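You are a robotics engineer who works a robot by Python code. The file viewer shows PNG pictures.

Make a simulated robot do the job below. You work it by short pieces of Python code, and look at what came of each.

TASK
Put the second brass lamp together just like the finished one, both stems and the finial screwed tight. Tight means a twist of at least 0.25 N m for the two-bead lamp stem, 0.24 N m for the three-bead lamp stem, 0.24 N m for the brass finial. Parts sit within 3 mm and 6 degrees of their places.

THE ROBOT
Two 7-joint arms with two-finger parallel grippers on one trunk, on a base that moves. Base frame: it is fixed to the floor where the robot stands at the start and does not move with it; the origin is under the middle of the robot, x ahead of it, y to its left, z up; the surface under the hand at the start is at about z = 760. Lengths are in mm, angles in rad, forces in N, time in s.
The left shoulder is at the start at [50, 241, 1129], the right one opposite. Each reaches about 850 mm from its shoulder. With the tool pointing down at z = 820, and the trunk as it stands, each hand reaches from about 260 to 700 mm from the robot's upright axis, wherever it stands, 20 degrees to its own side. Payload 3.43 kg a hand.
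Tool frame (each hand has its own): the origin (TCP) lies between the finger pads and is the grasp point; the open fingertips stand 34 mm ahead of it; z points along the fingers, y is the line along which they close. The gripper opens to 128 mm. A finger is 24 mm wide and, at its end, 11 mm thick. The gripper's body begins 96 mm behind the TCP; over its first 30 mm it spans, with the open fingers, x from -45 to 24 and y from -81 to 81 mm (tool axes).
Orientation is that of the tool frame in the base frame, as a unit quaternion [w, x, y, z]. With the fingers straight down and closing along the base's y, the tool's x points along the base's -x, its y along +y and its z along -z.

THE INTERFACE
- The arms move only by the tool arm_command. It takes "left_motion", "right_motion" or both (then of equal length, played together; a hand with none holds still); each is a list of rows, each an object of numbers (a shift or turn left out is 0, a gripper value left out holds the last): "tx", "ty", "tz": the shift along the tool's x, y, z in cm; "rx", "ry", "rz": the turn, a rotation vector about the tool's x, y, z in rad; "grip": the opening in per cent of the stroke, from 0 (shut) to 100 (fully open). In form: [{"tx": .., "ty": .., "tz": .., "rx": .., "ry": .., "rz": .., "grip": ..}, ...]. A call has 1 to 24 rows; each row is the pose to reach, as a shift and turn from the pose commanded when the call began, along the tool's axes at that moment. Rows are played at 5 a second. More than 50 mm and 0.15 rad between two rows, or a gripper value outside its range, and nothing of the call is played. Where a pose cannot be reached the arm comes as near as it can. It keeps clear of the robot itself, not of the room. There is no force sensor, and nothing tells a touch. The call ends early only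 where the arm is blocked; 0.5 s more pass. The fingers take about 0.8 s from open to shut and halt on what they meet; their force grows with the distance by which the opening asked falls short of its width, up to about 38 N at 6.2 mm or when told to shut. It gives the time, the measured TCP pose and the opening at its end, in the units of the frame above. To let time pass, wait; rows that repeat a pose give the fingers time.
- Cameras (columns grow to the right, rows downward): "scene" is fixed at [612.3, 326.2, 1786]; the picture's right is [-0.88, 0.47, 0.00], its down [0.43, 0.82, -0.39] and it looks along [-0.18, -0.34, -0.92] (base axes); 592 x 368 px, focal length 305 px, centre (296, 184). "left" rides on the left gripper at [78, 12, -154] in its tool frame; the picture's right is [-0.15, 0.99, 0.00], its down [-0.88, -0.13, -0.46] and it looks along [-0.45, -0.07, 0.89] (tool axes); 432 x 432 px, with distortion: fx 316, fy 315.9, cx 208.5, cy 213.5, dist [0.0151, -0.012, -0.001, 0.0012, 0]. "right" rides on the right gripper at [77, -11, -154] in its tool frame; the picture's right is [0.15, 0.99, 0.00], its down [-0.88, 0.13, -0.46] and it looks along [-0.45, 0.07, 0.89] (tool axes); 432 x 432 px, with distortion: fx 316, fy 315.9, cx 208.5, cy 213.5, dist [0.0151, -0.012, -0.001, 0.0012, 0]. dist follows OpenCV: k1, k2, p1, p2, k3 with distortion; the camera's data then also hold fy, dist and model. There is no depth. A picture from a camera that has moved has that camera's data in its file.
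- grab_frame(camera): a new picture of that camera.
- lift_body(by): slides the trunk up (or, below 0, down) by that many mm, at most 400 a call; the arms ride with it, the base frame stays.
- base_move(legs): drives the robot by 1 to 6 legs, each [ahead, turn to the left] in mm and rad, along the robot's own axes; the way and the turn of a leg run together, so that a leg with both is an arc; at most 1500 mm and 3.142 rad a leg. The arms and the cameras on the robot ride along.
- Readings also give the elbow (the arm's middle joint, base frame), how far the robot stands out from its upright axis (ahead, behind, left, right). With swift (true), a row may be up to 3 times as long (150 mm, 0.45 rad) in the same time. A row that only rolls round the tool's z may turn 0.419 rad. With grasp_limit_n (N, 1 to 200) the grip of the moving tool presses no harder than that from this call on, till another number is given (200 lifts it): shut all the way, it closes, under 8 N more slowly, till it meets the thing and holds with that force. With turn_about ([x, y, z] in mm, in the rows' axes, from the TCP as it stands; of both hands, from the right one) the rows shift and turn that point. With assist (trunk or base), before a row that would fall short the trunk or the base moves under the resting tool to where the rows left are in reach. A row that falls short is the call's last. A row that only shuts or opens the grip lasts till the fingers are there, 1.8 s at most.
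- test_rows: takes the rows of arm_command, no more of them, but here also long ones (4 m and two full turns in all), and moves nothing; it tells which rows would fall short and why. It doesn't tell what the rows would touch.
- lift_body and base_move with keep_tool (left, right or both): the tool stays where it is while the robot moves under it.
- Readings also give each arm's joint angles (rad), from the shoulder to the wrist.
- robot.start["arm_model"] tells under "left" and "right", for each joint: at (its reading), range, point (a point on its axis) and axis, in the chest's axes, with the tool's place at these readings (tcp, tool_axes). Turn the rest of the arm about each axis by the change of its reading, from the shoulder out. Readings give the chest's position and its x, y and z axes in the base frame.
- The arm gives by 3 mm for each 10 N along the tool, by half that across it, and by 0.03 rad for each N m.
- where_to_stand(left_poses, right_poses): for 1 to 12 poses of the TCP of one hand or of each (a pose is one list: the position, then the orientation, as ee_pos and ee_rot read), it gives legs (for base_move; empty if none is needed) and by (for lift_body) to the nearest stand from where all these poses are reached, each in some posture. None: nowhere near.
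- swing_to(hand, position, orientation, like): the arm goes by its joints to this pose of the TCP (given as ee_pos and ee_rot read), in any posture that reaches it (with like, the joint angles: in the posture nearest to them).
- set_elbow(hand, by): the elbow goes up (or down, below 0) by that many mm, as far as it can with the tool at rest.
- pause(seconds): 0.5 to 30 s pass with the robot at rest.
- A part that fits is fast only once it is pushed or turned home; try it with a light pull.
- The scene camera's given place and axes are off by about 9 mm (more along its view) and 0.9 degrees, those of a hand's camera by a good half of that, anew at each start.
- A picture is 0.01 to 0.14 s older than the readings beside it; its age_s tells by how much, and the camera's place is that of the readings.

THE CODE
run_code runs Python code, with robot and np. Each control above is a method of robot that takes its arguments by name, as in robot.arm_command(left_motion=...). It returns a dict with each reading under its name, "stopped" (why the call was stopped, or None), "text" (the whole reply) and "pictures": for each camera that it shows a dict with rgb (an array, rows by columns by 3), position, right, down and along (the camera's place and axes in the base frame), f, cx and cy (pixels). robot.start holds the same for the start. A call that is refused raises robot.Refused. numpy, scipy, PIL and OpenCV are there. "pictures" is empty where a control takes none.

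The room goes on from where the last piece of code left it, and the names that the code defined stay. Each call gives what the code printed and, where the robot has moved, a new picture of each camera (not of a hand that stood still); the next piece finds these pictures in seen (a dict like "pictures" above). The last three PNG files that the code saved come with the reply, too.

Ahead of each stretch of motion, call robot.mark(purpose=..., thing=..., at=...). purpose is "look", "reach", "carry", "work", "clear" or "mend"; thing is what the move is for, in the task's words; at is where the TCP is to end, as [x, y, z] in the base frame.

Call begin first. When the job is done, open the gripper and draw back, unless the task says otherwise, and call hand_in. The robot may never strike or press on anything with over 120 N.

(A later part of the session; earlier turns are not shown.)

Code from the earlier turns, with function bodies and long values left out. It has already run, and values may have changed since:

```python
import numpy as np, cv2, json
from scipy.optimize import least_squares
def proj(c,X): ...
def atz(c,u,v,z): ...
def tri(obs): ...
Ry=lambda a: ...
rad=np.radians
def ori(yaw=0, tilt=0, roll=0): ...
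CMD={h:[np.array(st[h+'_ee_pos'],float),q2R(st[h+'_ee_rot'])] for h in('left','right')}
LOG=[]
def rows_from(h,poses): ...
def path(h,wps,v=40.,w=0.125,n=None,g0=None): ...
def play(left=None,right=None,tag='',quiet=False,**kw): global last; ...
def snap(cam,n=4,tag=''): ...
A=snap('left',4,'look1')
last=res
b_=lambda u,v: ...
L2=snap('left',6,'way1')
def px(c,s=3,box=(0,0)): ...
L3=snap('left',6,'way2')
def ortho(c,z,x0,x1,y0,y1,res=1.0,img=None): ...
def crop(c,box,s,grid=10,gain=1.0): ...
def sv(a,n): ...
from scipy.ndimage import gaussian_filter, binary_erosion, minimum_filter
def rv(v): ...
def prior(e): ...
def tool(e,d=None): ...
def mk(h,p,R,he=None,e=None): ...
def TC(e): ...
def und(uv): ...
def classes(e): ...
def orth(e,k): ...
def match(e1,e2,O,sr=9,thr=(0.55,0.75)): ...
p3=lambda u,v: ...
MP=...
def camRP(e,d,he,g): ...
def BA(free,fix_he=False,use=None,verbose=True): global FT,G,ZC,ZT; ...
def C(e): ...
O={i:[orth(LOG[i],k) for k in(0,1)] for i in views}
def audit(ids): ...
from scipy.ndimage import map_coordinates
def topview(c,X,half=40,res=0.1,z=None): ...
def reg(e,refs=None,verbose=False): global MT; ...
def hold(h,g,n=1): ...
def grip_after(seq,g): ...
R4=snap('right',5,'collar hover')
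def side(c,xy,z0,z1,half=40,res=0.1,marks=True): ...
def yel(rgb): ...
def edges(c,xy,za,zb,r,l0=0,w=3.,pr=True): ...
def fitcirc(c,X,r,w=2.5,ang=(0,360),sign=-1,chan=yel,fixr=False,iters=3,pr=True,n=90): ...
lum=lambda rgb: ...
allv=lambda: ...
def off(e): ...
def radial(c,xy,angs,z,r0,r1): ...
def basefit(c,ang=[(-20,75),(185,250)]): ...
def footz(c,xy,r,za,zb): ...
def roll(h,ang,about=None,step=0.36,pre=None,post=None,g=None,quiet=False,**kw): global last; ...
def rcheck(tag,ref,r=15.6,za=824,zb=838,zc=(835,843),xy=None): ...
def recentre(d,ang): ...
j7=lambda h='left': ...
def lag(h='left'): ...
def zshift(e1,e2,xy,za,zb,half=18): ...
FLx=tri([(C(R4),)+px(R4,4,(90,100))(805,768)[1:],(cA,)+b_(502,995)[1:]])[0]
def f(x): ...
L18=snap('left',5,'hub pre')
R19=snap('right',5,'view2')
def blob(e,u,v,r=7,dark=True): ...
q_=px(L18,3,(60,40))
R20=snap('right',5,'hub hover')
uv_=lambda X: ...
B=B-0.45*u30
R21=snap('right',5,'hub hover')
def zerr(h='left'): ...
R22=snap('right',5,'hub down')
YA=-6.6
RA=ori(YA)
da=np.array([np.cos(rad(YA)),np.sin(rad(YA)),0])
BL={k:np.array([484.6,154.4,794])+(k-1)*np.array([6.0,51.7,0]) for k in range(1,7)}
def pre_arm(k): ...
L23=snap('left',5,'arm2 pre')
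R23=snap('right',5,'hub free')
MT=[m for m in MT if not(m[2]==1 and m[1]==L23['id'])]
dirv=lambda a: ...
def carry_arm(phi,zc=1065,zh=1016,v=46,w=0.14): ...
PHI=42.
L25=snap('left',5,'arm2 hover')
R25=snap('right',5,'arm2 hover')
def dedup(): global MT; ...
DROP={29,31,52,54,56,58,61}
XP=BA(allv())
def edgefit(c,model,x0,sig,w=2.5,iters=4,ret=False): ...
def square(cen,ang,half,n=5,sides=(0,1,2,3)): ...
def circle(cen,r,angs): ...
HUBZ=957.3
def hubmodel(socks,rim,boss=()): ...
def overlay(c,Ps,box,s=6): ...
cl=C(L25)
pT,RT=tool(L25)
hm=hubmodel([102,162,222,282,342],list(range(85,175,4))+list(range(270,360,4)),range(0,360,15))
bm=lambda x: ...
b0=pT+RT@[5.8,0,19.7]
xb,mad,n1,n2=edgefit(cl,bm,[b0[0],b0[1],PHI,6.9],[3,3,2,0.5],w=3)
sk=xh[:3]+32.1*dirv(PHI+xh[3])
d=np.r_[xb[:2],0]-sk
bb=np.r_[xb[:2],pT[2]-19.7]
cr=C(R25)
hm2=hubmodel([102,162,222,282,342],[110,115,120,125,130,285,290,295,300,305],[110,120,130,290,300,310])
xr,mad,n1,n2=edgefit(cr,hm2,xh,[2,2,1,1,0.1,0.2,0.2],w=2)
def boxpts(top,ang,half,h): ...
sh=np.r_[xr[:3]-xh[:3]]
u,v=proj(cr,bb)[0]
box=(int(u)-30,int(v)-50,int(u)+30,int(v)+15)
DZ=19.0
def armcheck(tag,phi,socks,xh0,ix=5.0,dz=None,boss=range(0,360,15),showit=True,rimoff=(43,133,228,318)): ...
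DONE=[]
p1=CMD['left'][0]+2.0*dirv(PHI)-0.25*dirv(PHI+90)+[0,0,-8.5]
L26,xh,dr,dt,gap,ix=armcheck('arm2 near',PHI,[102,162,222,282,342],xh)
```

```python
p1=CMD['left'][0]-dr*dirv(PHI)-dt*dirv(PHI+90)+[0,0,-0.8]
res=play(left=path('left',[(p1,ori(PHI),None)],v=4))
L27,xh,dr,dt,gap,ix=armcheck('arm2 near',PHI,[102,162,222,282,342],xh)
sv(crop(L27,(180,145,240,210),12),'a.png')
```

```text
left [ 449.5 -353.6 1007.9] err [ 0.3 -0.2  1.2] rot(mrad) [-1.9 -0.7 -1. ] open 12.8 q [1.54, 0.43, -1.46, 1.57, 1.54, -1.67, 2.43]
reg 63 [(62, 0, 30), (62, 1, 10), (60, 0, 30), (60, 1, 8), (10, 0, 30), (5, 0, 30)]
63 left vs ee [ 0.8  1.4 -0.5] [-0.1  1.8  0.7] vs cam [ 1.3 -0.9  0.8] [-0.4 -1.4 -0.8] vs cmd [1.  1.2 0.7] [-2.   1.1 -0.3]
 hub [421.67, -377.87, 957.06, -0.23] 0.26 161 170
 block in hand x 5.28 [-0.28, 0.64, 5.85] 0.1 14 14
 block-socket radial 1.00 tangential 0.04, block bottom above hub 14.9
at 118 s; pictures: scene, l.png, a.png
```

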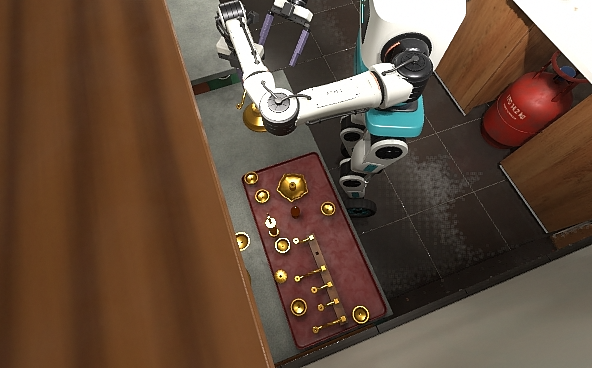

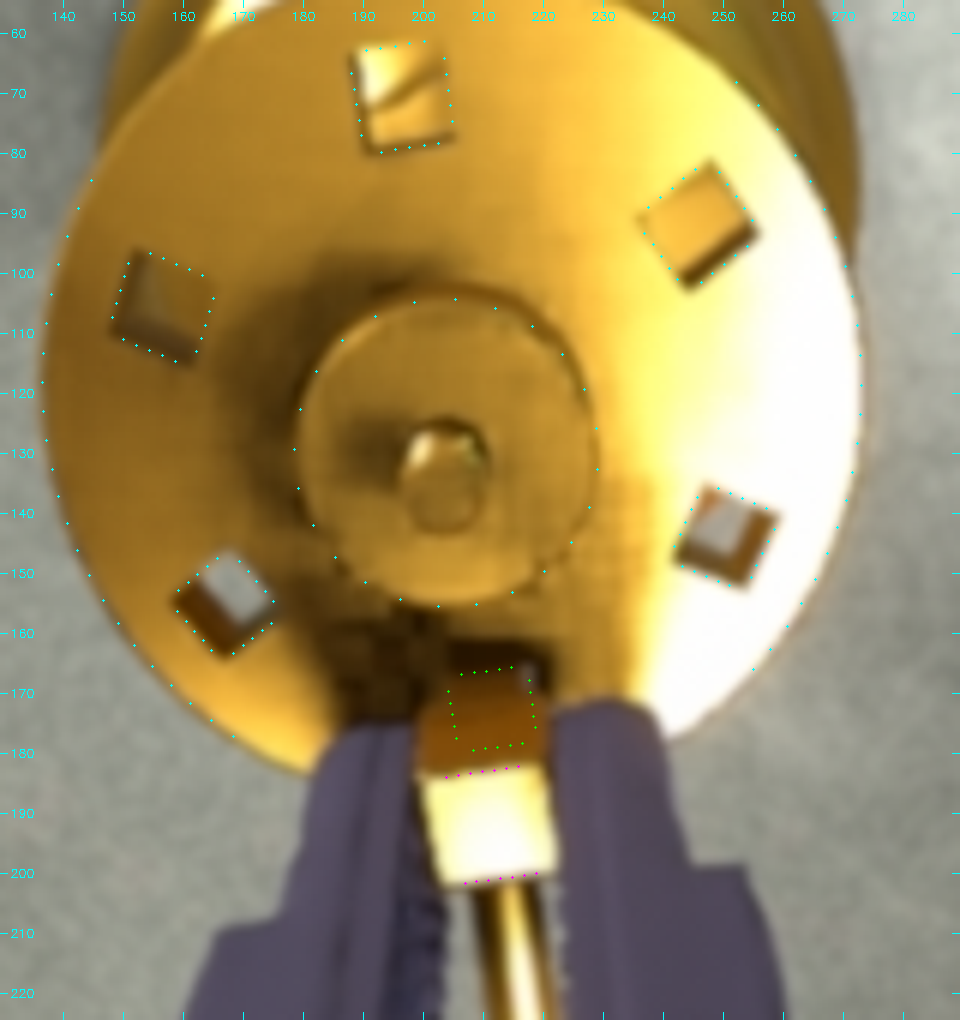

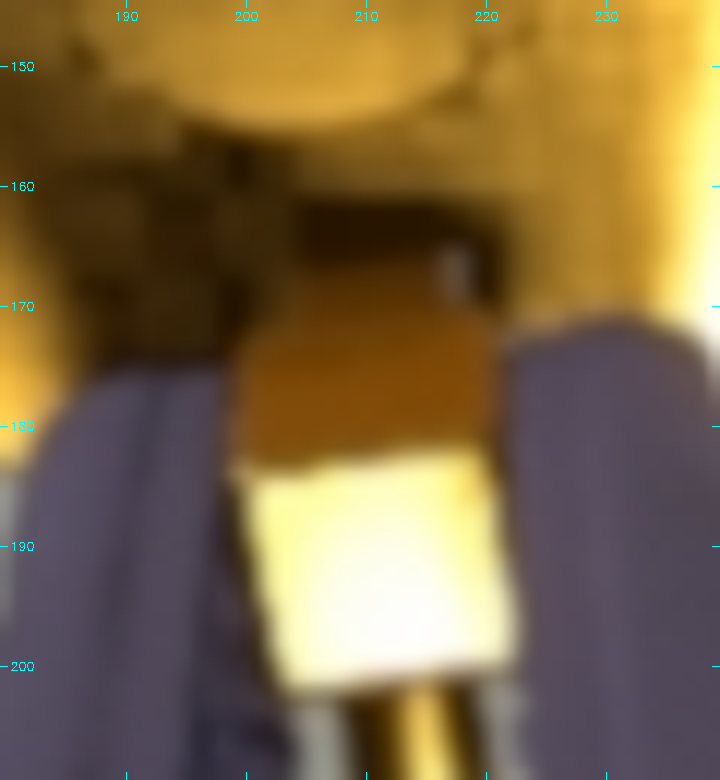

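```python
R27=snap('right',8,'arm2 near'); R27['d']=R25['d']; R27['pr']=R25['pr']; cr=C(R27); cl=C(L27); pT,RT=tool(L27)
E=pT+RT@[-82,0,32]; u,v=proj(cr,E)[0]
sv(np.hstack([crop(cr,(int(u)-25,int(v)-30,int(u)+25,int(v)+30),12,gain=1.5),crop(L27,(200,260,250,320),12)]),'a.png')
Rf=dict(R19); Rf['rgb']=np.mean([e['rgb'] for e in (R19,R20,R21,R22,R23)],0).astype(np.uint8); cf=C(Rf)
FLx=tri([(cf,)+tuple(proj(cf,FLx)[0]),(C(A),)+b_(502,995)[1:]])[0]
sv(np.vstack([side(cf,FLx,925,1060,160,0.25),side(C(R4),FLx,925,1000,160,0.25)]),'b.png')
# arm 3 in the rack, from two sides
sv(np.hstack([side(cf,BL[3]+45*da,750,870,100,0.25),]),'c.png')
```

```text
at 118 s; pictures: a.png, b.png, c.png
```

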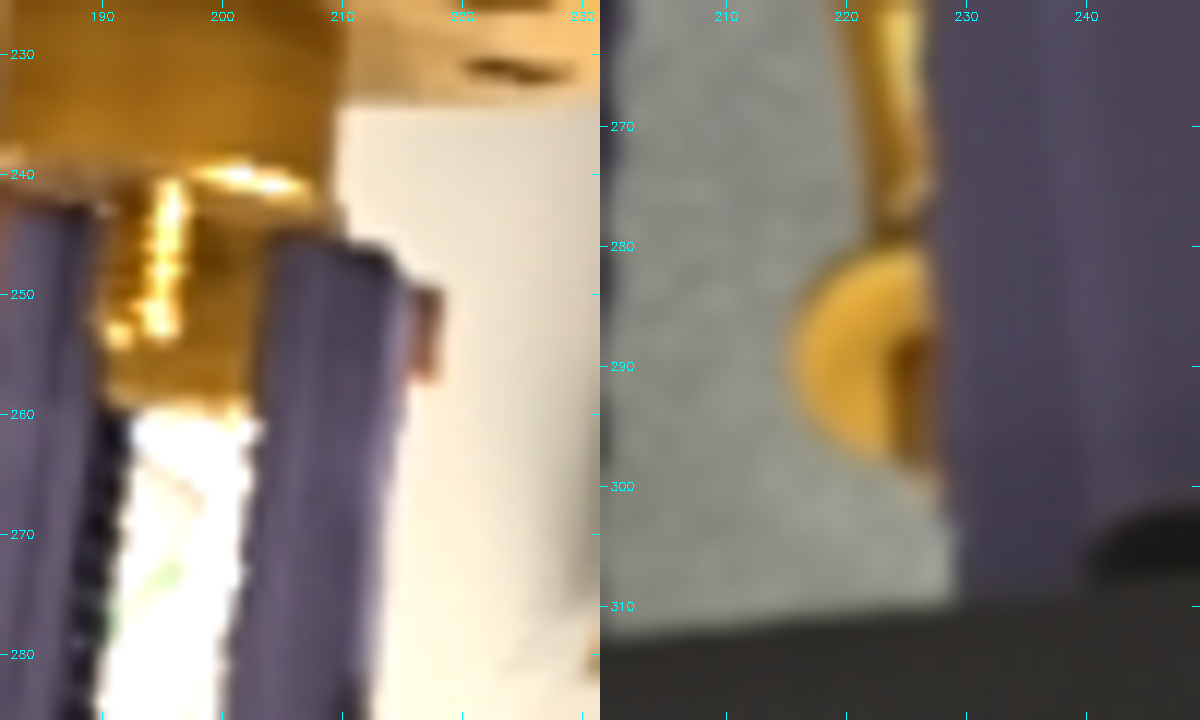

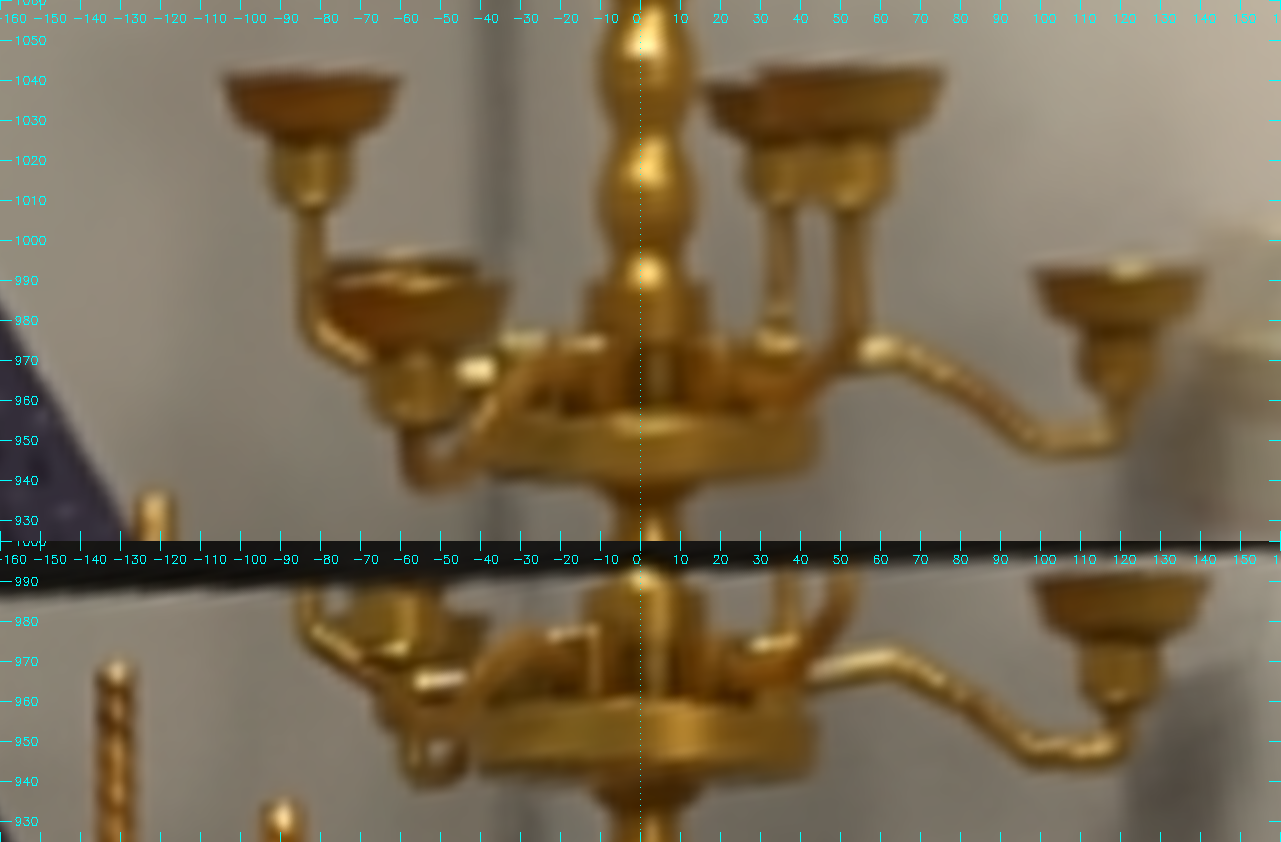

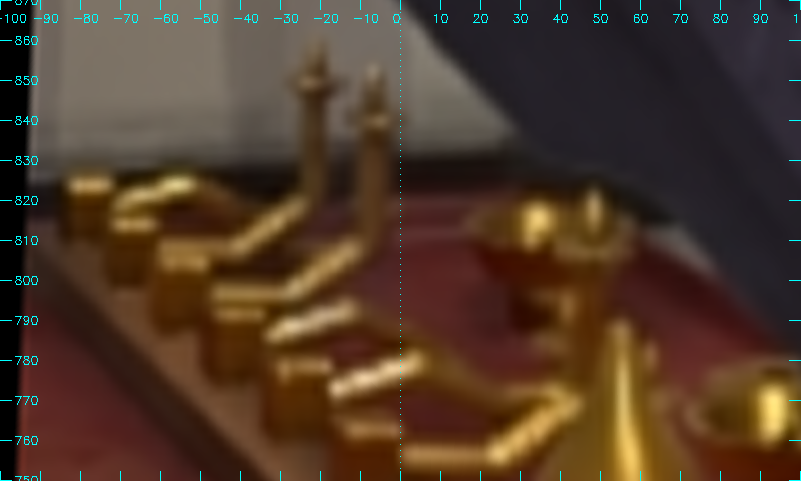

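```python
ct=TC(L27)
for nm,uv,zs in [('top near',(210,183),(19,20)),('top far',(212.7,200.9),(19,20)),('bottom near',(210,172),(35,36)),('peg tip',(210,165.8),(47,49,51)),('disc',(226.3,289.3),(29,31,33,35))]:
    print(nm,[np.round(atz(ct,*uv,z),1).tolist() for z in zs])
print('disc2',tri([(C(LOG[2]),)+p3(893,770),(C(L2),)+p3(1136,490),(C(L23),)+p3(674,802)]))
print('disc3',tri([(C(LOG[2]),)+p3(997,770),(C(L2),)+p3(1248,487),(C(L3),)+p3(353,759),(C(L18),)+q_(943,737)[1:]]))
print('disc4',tri([(C(L3),)+p3(499,821),(C(L23),)+p3(1153,762)]))
print('pin4',tri([(C(L3),)+p3(496,843),(C(L23),)+p3(1177,798)]))
print('pin3',tri([(C(LOG[2]),)+p3(1001,786),(C(L2),)+p3(1262,492),(C(L3),)+p3(344,777)]))
print(XP['block2'],XP['block3'],XP['block4'])
sv(np.hstack([crop(L25,(190,150,230,190),12,gain=1.6),crop(L26,(190,150,230,190),12,gain=1.6),crop(L27,(190,150,230,190),12,gain=1.6)]),'a.png')
```

```text
top near [[11.2, -0.0, 19.0], [10.8, -0.1, 20.0]]
top far [[-0.5, -0.1, 19.0], [-1.0, -0.1, 20.0]]
bottom near [[12.3, -0.0, 35.0], [12.0, -0.1, 36.0]]
peg tip [[12.4, -0.1, 47.0], [11.7, -0.3, 49.0], [11.1, -0.4, 51.0]]
disc [[-78.5, -0.9, 29.0], [-80.2, -1.1, 31.0], [-81.9, -1.2, 33.0], [-83.6, -1.4, 35.0]]
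disc2 (array([578. , 194.5, 780.1]), [[0.2, 0.1], [-0.0, 0.1], [-0.3, -0.4]])
disc3 (array([583.6, 246. , 781.1]), [[-0.1, -0.2], [-0.1, 0.1], [-0.0, -0.4], [0.7, 0.4]])
disc4 (array([555.6, 302.2, 831.7]), [[0.0, -0.0], [0.0, 0.0]])
pin4 (array([558.2, 302.9, 840.1]), [[-0.2, 0.6], [-0.2, -1.0]])
pin3 (array([583.1, 245.2, 793.7]), [[0.8, -0.9], [-0.2, 1.0], [-0.9, -0.3]])
[490.8 206.  794.3] [496.9 257.9 795.3] [503.2 309.  796.4]
at 118 s; pictures: a.png
```

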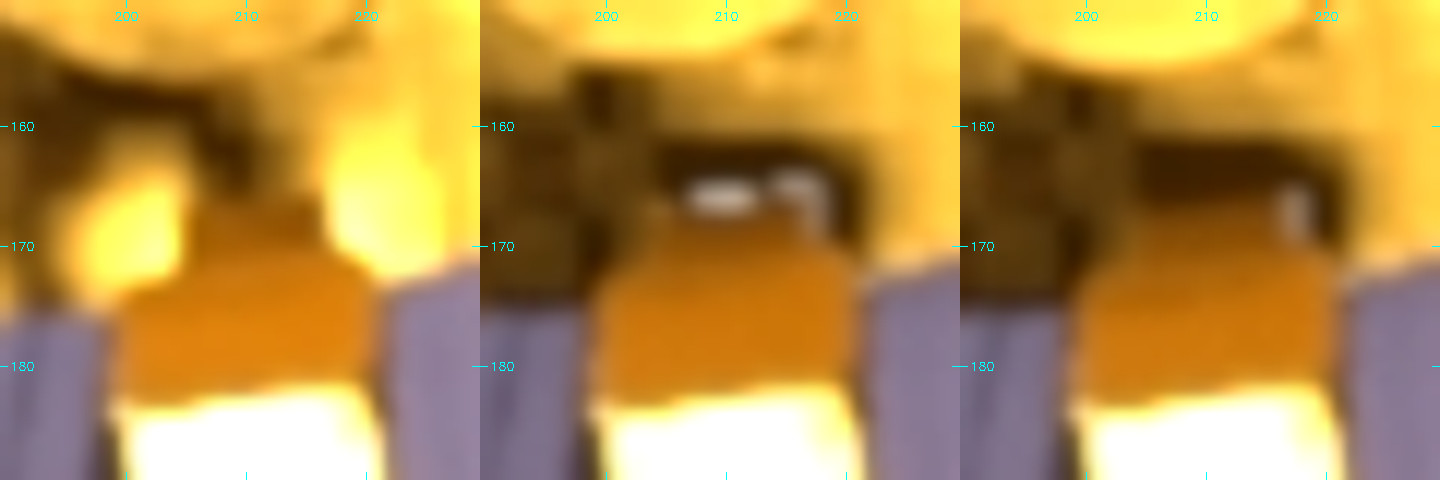

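```python
tip=np.array([6.5,0,51.]); p0,R0_=CMD['left']; R1_=R0_@Ry(rad(-2.2)); p1=p0+R0_@tip-R1_@tip+0.3*dirv(PHI)
res=play(left=path('left',[(p1+[0,0,-0.5],R1_,None),(p1+[0,0,-5],R1_,None)],v=2.5,w=0.03))
L28,xh,dr,dt,gap,ix=armcheck('arm2 in',PHI,[102,162,222,282,342],xh)
sv(crop(L28,(180,145,240,210),12),'a.png')
```

```text
left [ 448.6 -353.1 1001.3] err [ 0.6  1.5 -0.6] rot(mrad) [ 3.6 -3.  -2.8] open 12.8 q [1.54, 0.4, -1.48, 1.57, 1.52, -1.69, 2.45]
reg 65 [(60, 0, 30), (60, 1, 9), (63, 0, 30), (63, 1, 10), (62, 0, 30), (62, 1, 10), (10, 0, 30)]
65 left vs ee [-0.4 -0.9  0.8] [ 0.3 -0.2  1.8] vs cam [-0.1 -0.6  2.1] [-1.4  0.8 -2.3] vs cmd [0.2 0.5 0.2] [ 4.  -3.2 -1. ]
 hub [421.24, -377.86, 956.83, -0.58] 0.21 163 170
 block in hand x 5.25 [-0.25, 0.41, 6.0] 0.15 14 14
 block-socket radial -0.53 tangential -0.00, block bottom above hub 9.6
at 119 s; pictures: scene, left, l.png, a.png
```

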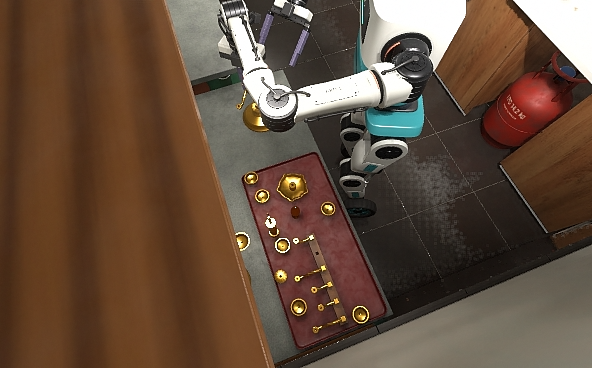

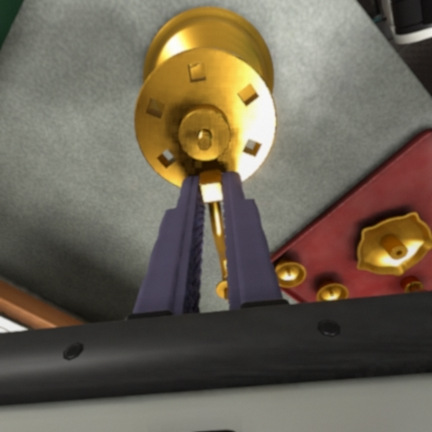

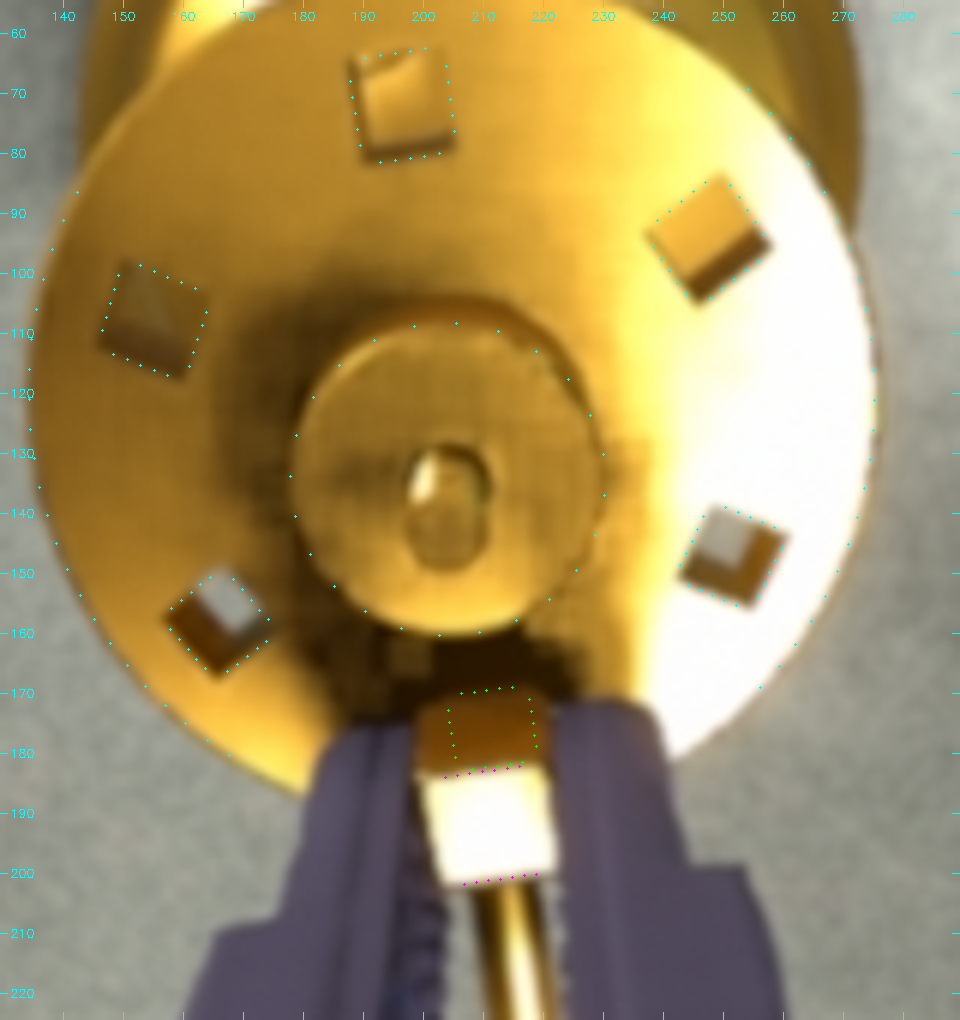

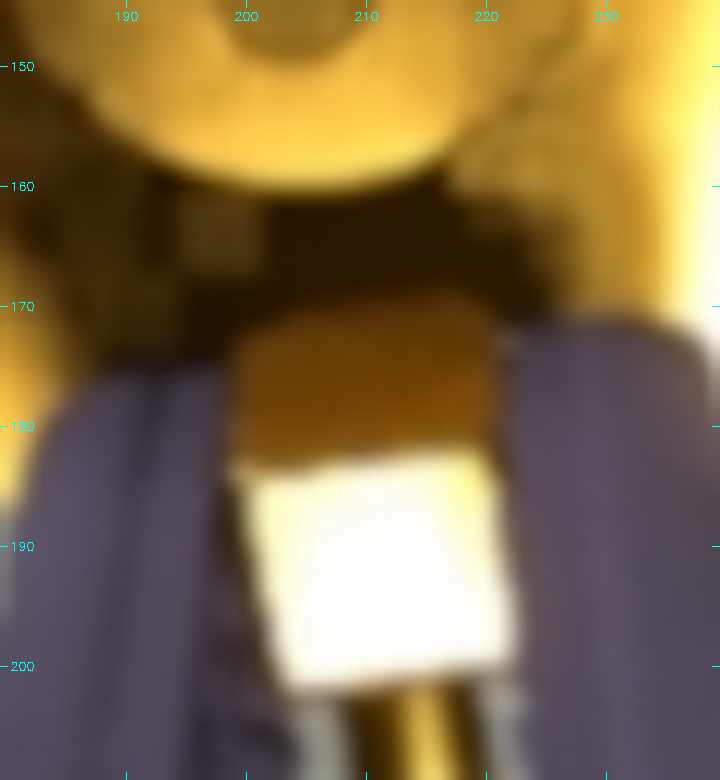

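```python
robot.mark(purpose='work',thing='long lamp arm',at=(CMD['left'][0]-[0,0,10]).tolist())
p1=CMD['left'][0]+0.4*dirv(PHI)
res=play(left=path('left',[(p1+[0,0,-12],R1_,None)],v=4))
L29,xh2,dr,dt,gap,ix=armcheck('arm2 home',PHI,[102,162,222,282,342],xh)
R29=snap('right',5,'arm2 home'); R29['d']=R25['d']; R29['pr']=R25['pr']
sv(side(C(R29),B,925,1005,55,0.11),'a.png')
```

```text
left [ 448.3 -353.4  992.2] err [0.  0.9 2.3] rot(mrad) [ 1.7 -3.8 -1. ] open 12.8 q [1.52, 0.4, -1.48, 1.56, 1.5, -1.67, 2.44]
reg 66 [(65, 0, 30), (65, 1, 9), (60, 0, 30), (60, 1, 8), (62, 0, 30), (62, 1, 9), (63, 0, 30), (63, 1, 10)]
66 left vs ee [-0.2 -0.3  1.7] [-1.1  0.9 -0.3] vs cam [ 0.5 -1.  -0.9] [-1.6 -2.2  0.1] vs cmd [-0.2  0.6  4. ] [ 0.7 -2.9 -1.3]
 hub [421.08, -377.67, 956.5, -0.66] 0.21 164 170
 block in hand x 5.28 [-0.28, 0.37, 5.99] 0.15 14 14
 block-socket radial -0.43 tangential 0.08, block bottom above hub 1.7
at 121 s; pictures: scene, left, l.png, a.png
```

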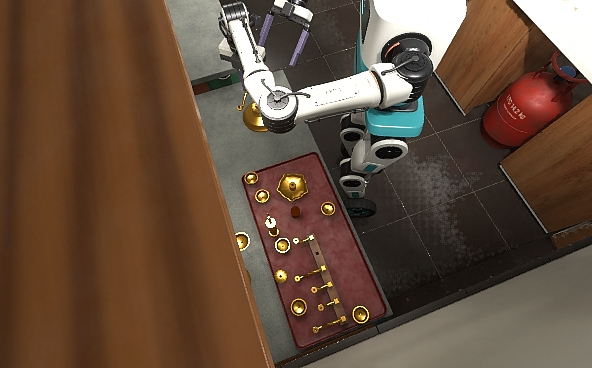

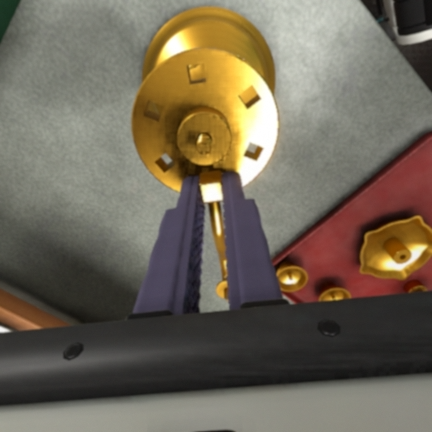

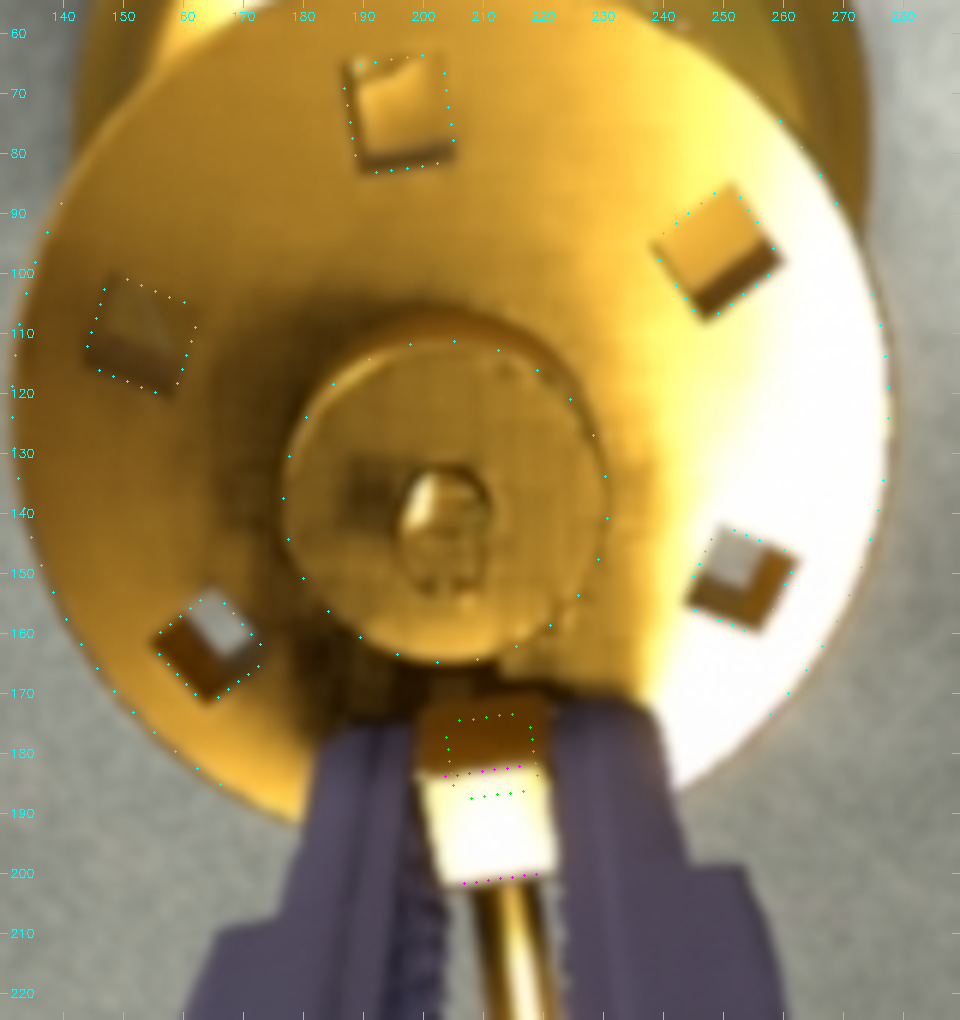

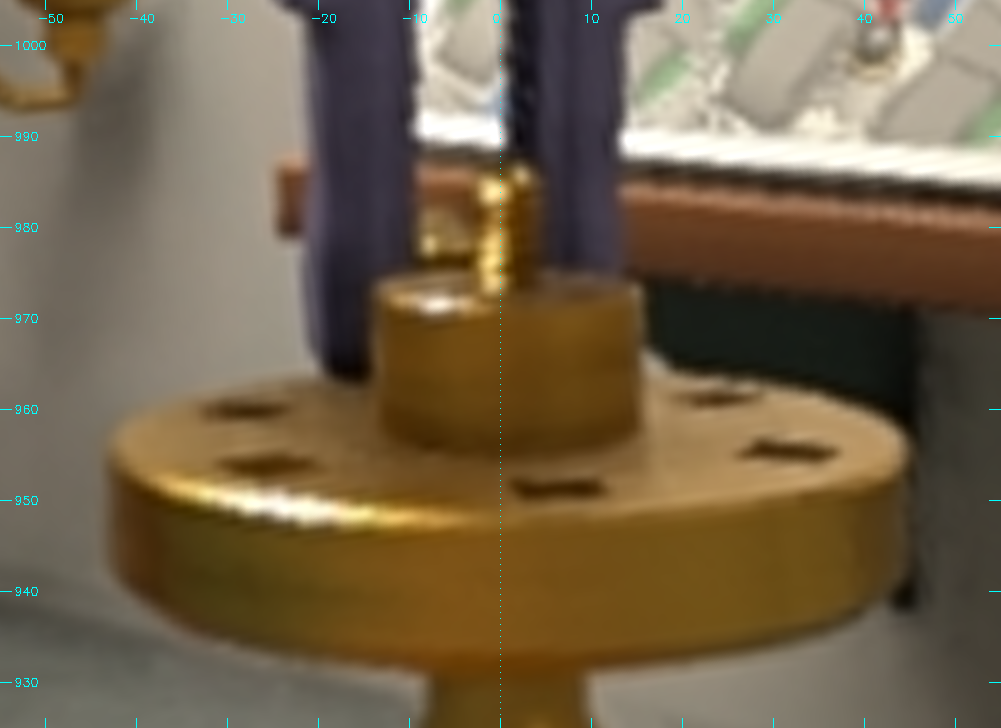

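```python
print('rack corner',tri([(C(L23),)+p3(357,487),(C(L3),)+p3(74,368),(C(L18),)+q_(419,676)[1:],(C(L2),)+p3(1029,264),(C(LOG[2]),)+p3(773,587)]))
print('block1',XP['block1'])
sv(np.hstack([side(C(A),FLx,930,1000,50,0.15),side(cf,FLx,930,1000,50,0.15)]),'a.png')
```

```text
rack corner (array([468.6, 141.3, 776.3]), [[-0.6, -0.8], [1.1, -0.2], [-0.3, 0.6], [0.3, 0.5], [-0.2, 0.1]])
block1 [484.7 154.4 794.5]
at 121 s; pictures: a.png
```

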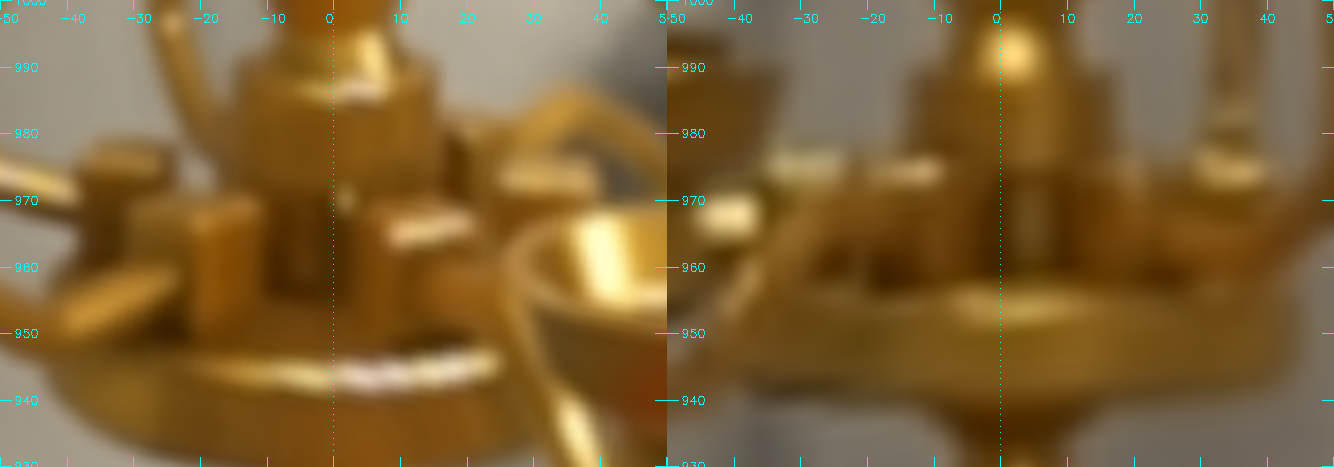

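```python
def tail(seq,dz,steps=(0.55,0.32,0.13)):
    p,R,g=seq[-1]; return seq+[(p+[0,0,-dz*s],R,g) for s in np.cumsum(steps)]
def unwrap_yaw(R,j):
    y=np.degrees(np.arctan2(-R[1,0],-R[0,0])); y0=-60+np.degrees(j-0.71); return y+360*np.round((y0-y)/360)
def fetch_arm(k,phi0,what,g_rel=21):
    p0,R0_=CMD['left']; robot.mark(purpose='clear',thing='lamp arm',at=(p0+[0,0,45]).tolist())
    play(left=hold('left',g_rel),quiet=True)
    t=pre_arm(k); Y=lambda f:ori(phi0+f*(YA-phi0))
    lp=path('left',[(p0+[0,0,24],R0_,g_rel),(p0+[2,6,70],Y(0.03),g_rel+2),(np.array([455,-240,1075.]),Y(0.3),28),(np.array([480,(t[1]-240)/2+20,1020.]),Y(0.62),30),(t+[0,-25,85],Y(0.95),32),(t+[0,0,20],RA,32)],v=46,w=0.14)
    lp=[(p0+[0,0,6],R0_,g_rel)]+tail(lp,20)
    robot.mark(purpose='reach',thing=what,at=(t-[0,0,32]).tolist())
    res=play(left=lp); print('rows',len(lp))
    e=snap('left',5,'arm%d pre'%k); c=C(e); audit([e['id']])
    bm=lambda x:tuple(np.array(v) for v in square([x[0],x[1],794.4],x[2],x[3],n=7))
    xb,mad,n1,n2=edgefit(c,bm,[BL[k][0],BL[k][1],YA,6.3],[4,4,2,0.4],w=4.5,iters=5); print('block',np.round(xb,2).tolist(),round(mad,2),n1,n2)
    sv(overlay(c,[(bm(xb)[0],(0,255,255))],(130,120,300,310),5),'l.png')
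    r=snap('right',5,'arm placed'); r['d']=R25['d']; r['pr']=R25['pr']; sv(side(C(r),B,915,1055,135,0.22),'a.png')
    return e,xb
for k in range(1,7): BL[k]=atz(C(LOG[11]),*MP['block%d'%k][11],794.4)-[0.4,0,0]
DONE=[42]
E,xb=fetch_arm(1,42,'short lamp arm')
```

```text
left [491.4 154.  846.5] err [1.4 0.3 0.1] rot(mrad) [-2.1 -1.9  1.1] open 31.8 q [1.29, 1.83, -1.82, 1.91, 1.46, -1.06, 0.54]
rows 21
68 left vs ee [-0.3 -0.5 -0.6] [1.7 0.8 0.3] vs cam [0.3 0.5 0.6] [-1.7 -0.8 -0.3] vs cmd [ 1.1 -0.2 -0.5] [-0.4 -1.1  1.4]
block [486.14, 154.24, -6.75, 6.14] 0.24 28 28
at 126 s; pictures: scene, left, l.png, a.png
```

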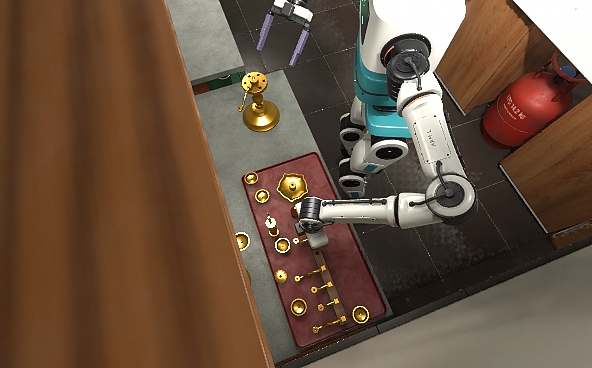

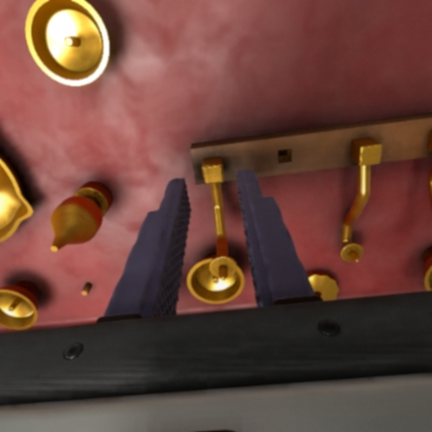

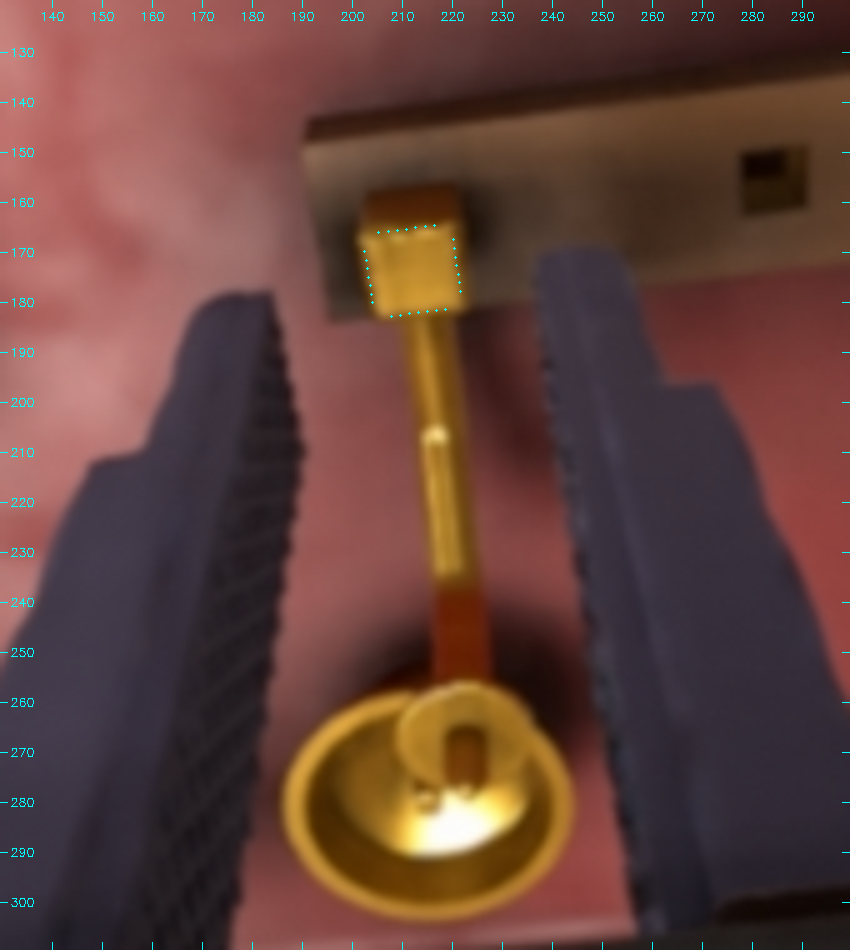

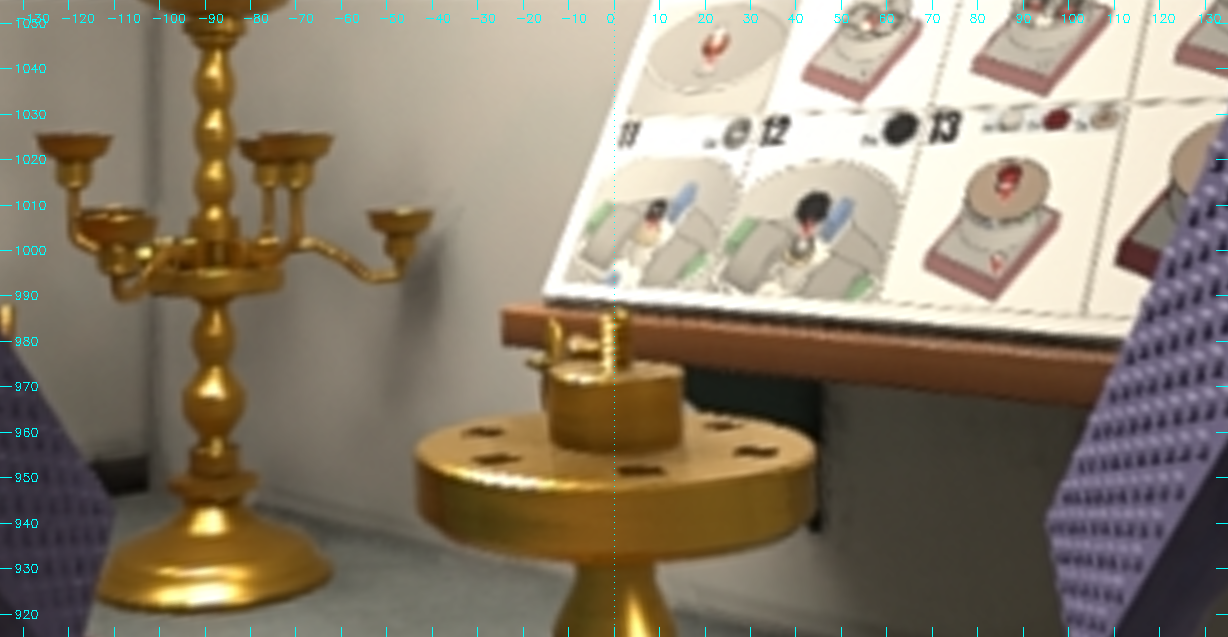

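```python
r=LOG[-1]; cr=C(r); Rp1=r
xr,mad,n1,n2=edgefit(cr,hm2,[421.3,-378,957,-0.5,4.55,43.6,15.1],[.5,.5,1,1,0.1,0.2,0.2],w=2); print(np.round(xr,2).tolist(),mad,n1,n2)
E_=B+119.8*dirv(41.4)
sv(np.hstack([side(cr,E_,935,1000,35,0.08),side(cf,FLx+119.8*dirv(323),935,1000,25,0.08)]),'a.png')
```

```text
[421.55, -378.55, 957.9, -0.65, 4.62, 43.57, 15.01] 0.16318369653224965 97 116
at 126 s; pictures: a.png
```

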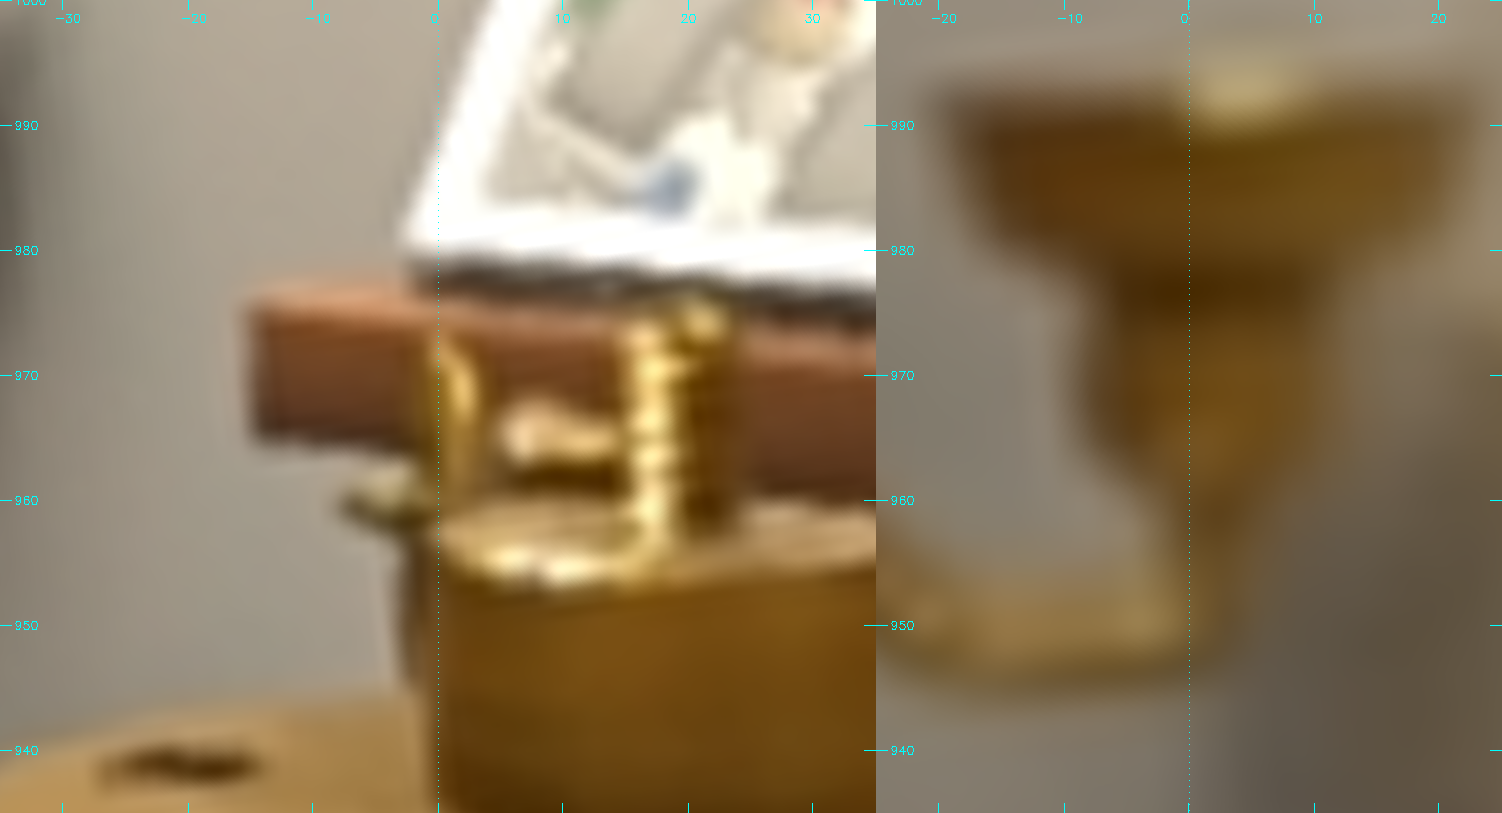

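```python
def grab_arm(E,xb):
    tgt=np.array([xb[0],xb[1],813.8])+5*da-off(E)*[1,1,0.5]
    play(left=grip_after(path('left',[(tgt,RA,24)],v=12),0))
    return last['left_opening']
def take_arm(phi,pitch,what,hubc,zh=1013.5):
    p0,R0_=CMD['left']; Rf=ori(phi)@Ry(rad(-pitch)); tipw=hubc*[1,1,0]+32.1*dirv(phi)+[0,0,zh-51]
    t=tipw-Rf@np.array([5+32*np.sin(rad(pitch)),0,51]); Y=lambda f:ori(YA+f*(phi-YA))@Ry(rad(-pitch*f))
    lp=path('left',[(p0+[0,0,26],R0_,None),(p0+[-2,-10,95],Y(0.05),None),(np.array([480,(p0[1]-240)/2+20,1040.]),Y(0.4),None),(np.array([455,-230,1095.]),Y(0.72),None),(t+[2,12,78],Y(0.99),None),(t+[0,0,20],Rf,None)],v=46,w=0.14)
    lp=[(p0+[0,0,6],R0_,None)]+tail(lp,20); print('rows',len(lp))
    r=robot.test_rows(left_motion=rows_from('left',[lp[i] for i in np.unique(np.linspace(0,len(lp)-1,min(24,len(lp))).round().astype(int))]))['text']
    if 'every row' not in r: print(r); return None
    robot.mark(purpose='carry',thing=what,at=(t-[0,0,20]).tolist())
    return play(left=lp)
def pegtip(e):
    ct=TC(e); zs=np.arange(35,62,0.1); g=lum(e['rgb'])
    sv(crop(e,(185,148,237,208),13,gain=1.5),'b.png')
o=grab_arm(E,xb)
if 11.5<o<14.5:
    PHI=-18.6; take_arm(PHI,1.5,'short lamp arm',np.array([421.3,-378.0,0]))
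    e,xh,dr,dt,gap,ix=armcheck('arm1 hover',PHI,[102,162,222,282],[421.3,-378,957,-0.6]); pegtip(e)
    r=snap('right',5,'arm1 hover'); r['d']=R25['d']; r['pr']=R25['pr']; sv(side(C(r),B+32*dirv(PHI),945,1050,55,0.11),'a.png')
```

```text
left [488.7 154.6 814.7] err [-1.3  0.8  0.6] rot(mrad) [-2.1 -1.9  1.1] open 13.1 q [1.25, 1.77, -1.88, 1.85, 1.44, -0.95, 0.55]
rows 24
left [ 455.5 -390.5 1012.9] err [-0.5 -0.8 -0.7] rot(mrad) [-1.8  0.1  1.2] open 13.1 q [1.61, 0.32, -1.51, 1.42, 1.57, -1.64, 1.34]
reg 70 [(53, 0, 30), (51, 0, 30), (5, 0, 30), (55, 0, 30)]
70 left vs ee [-0.3  0.5  0.5] [ 0.9 -0.  -0.3] vs cam [-0.6 -1.4  0.6] [ 1.1 -1.   0.1] vs cmd [-0.8 -0.3 -0.2] [-0.9  0.1  0.9]
 hub [420.08, -378.98, 956.33, -0.81] 0.23 138 140
 block in hand x 4.00 [1.0, -0.16, 5.68] 0.23 14 14
 block-socket radial 1.23 tangential 1.18, block bottom above hub 21.5
at 133 s; pictures: scene, left, l.png, b.png, a.png
```

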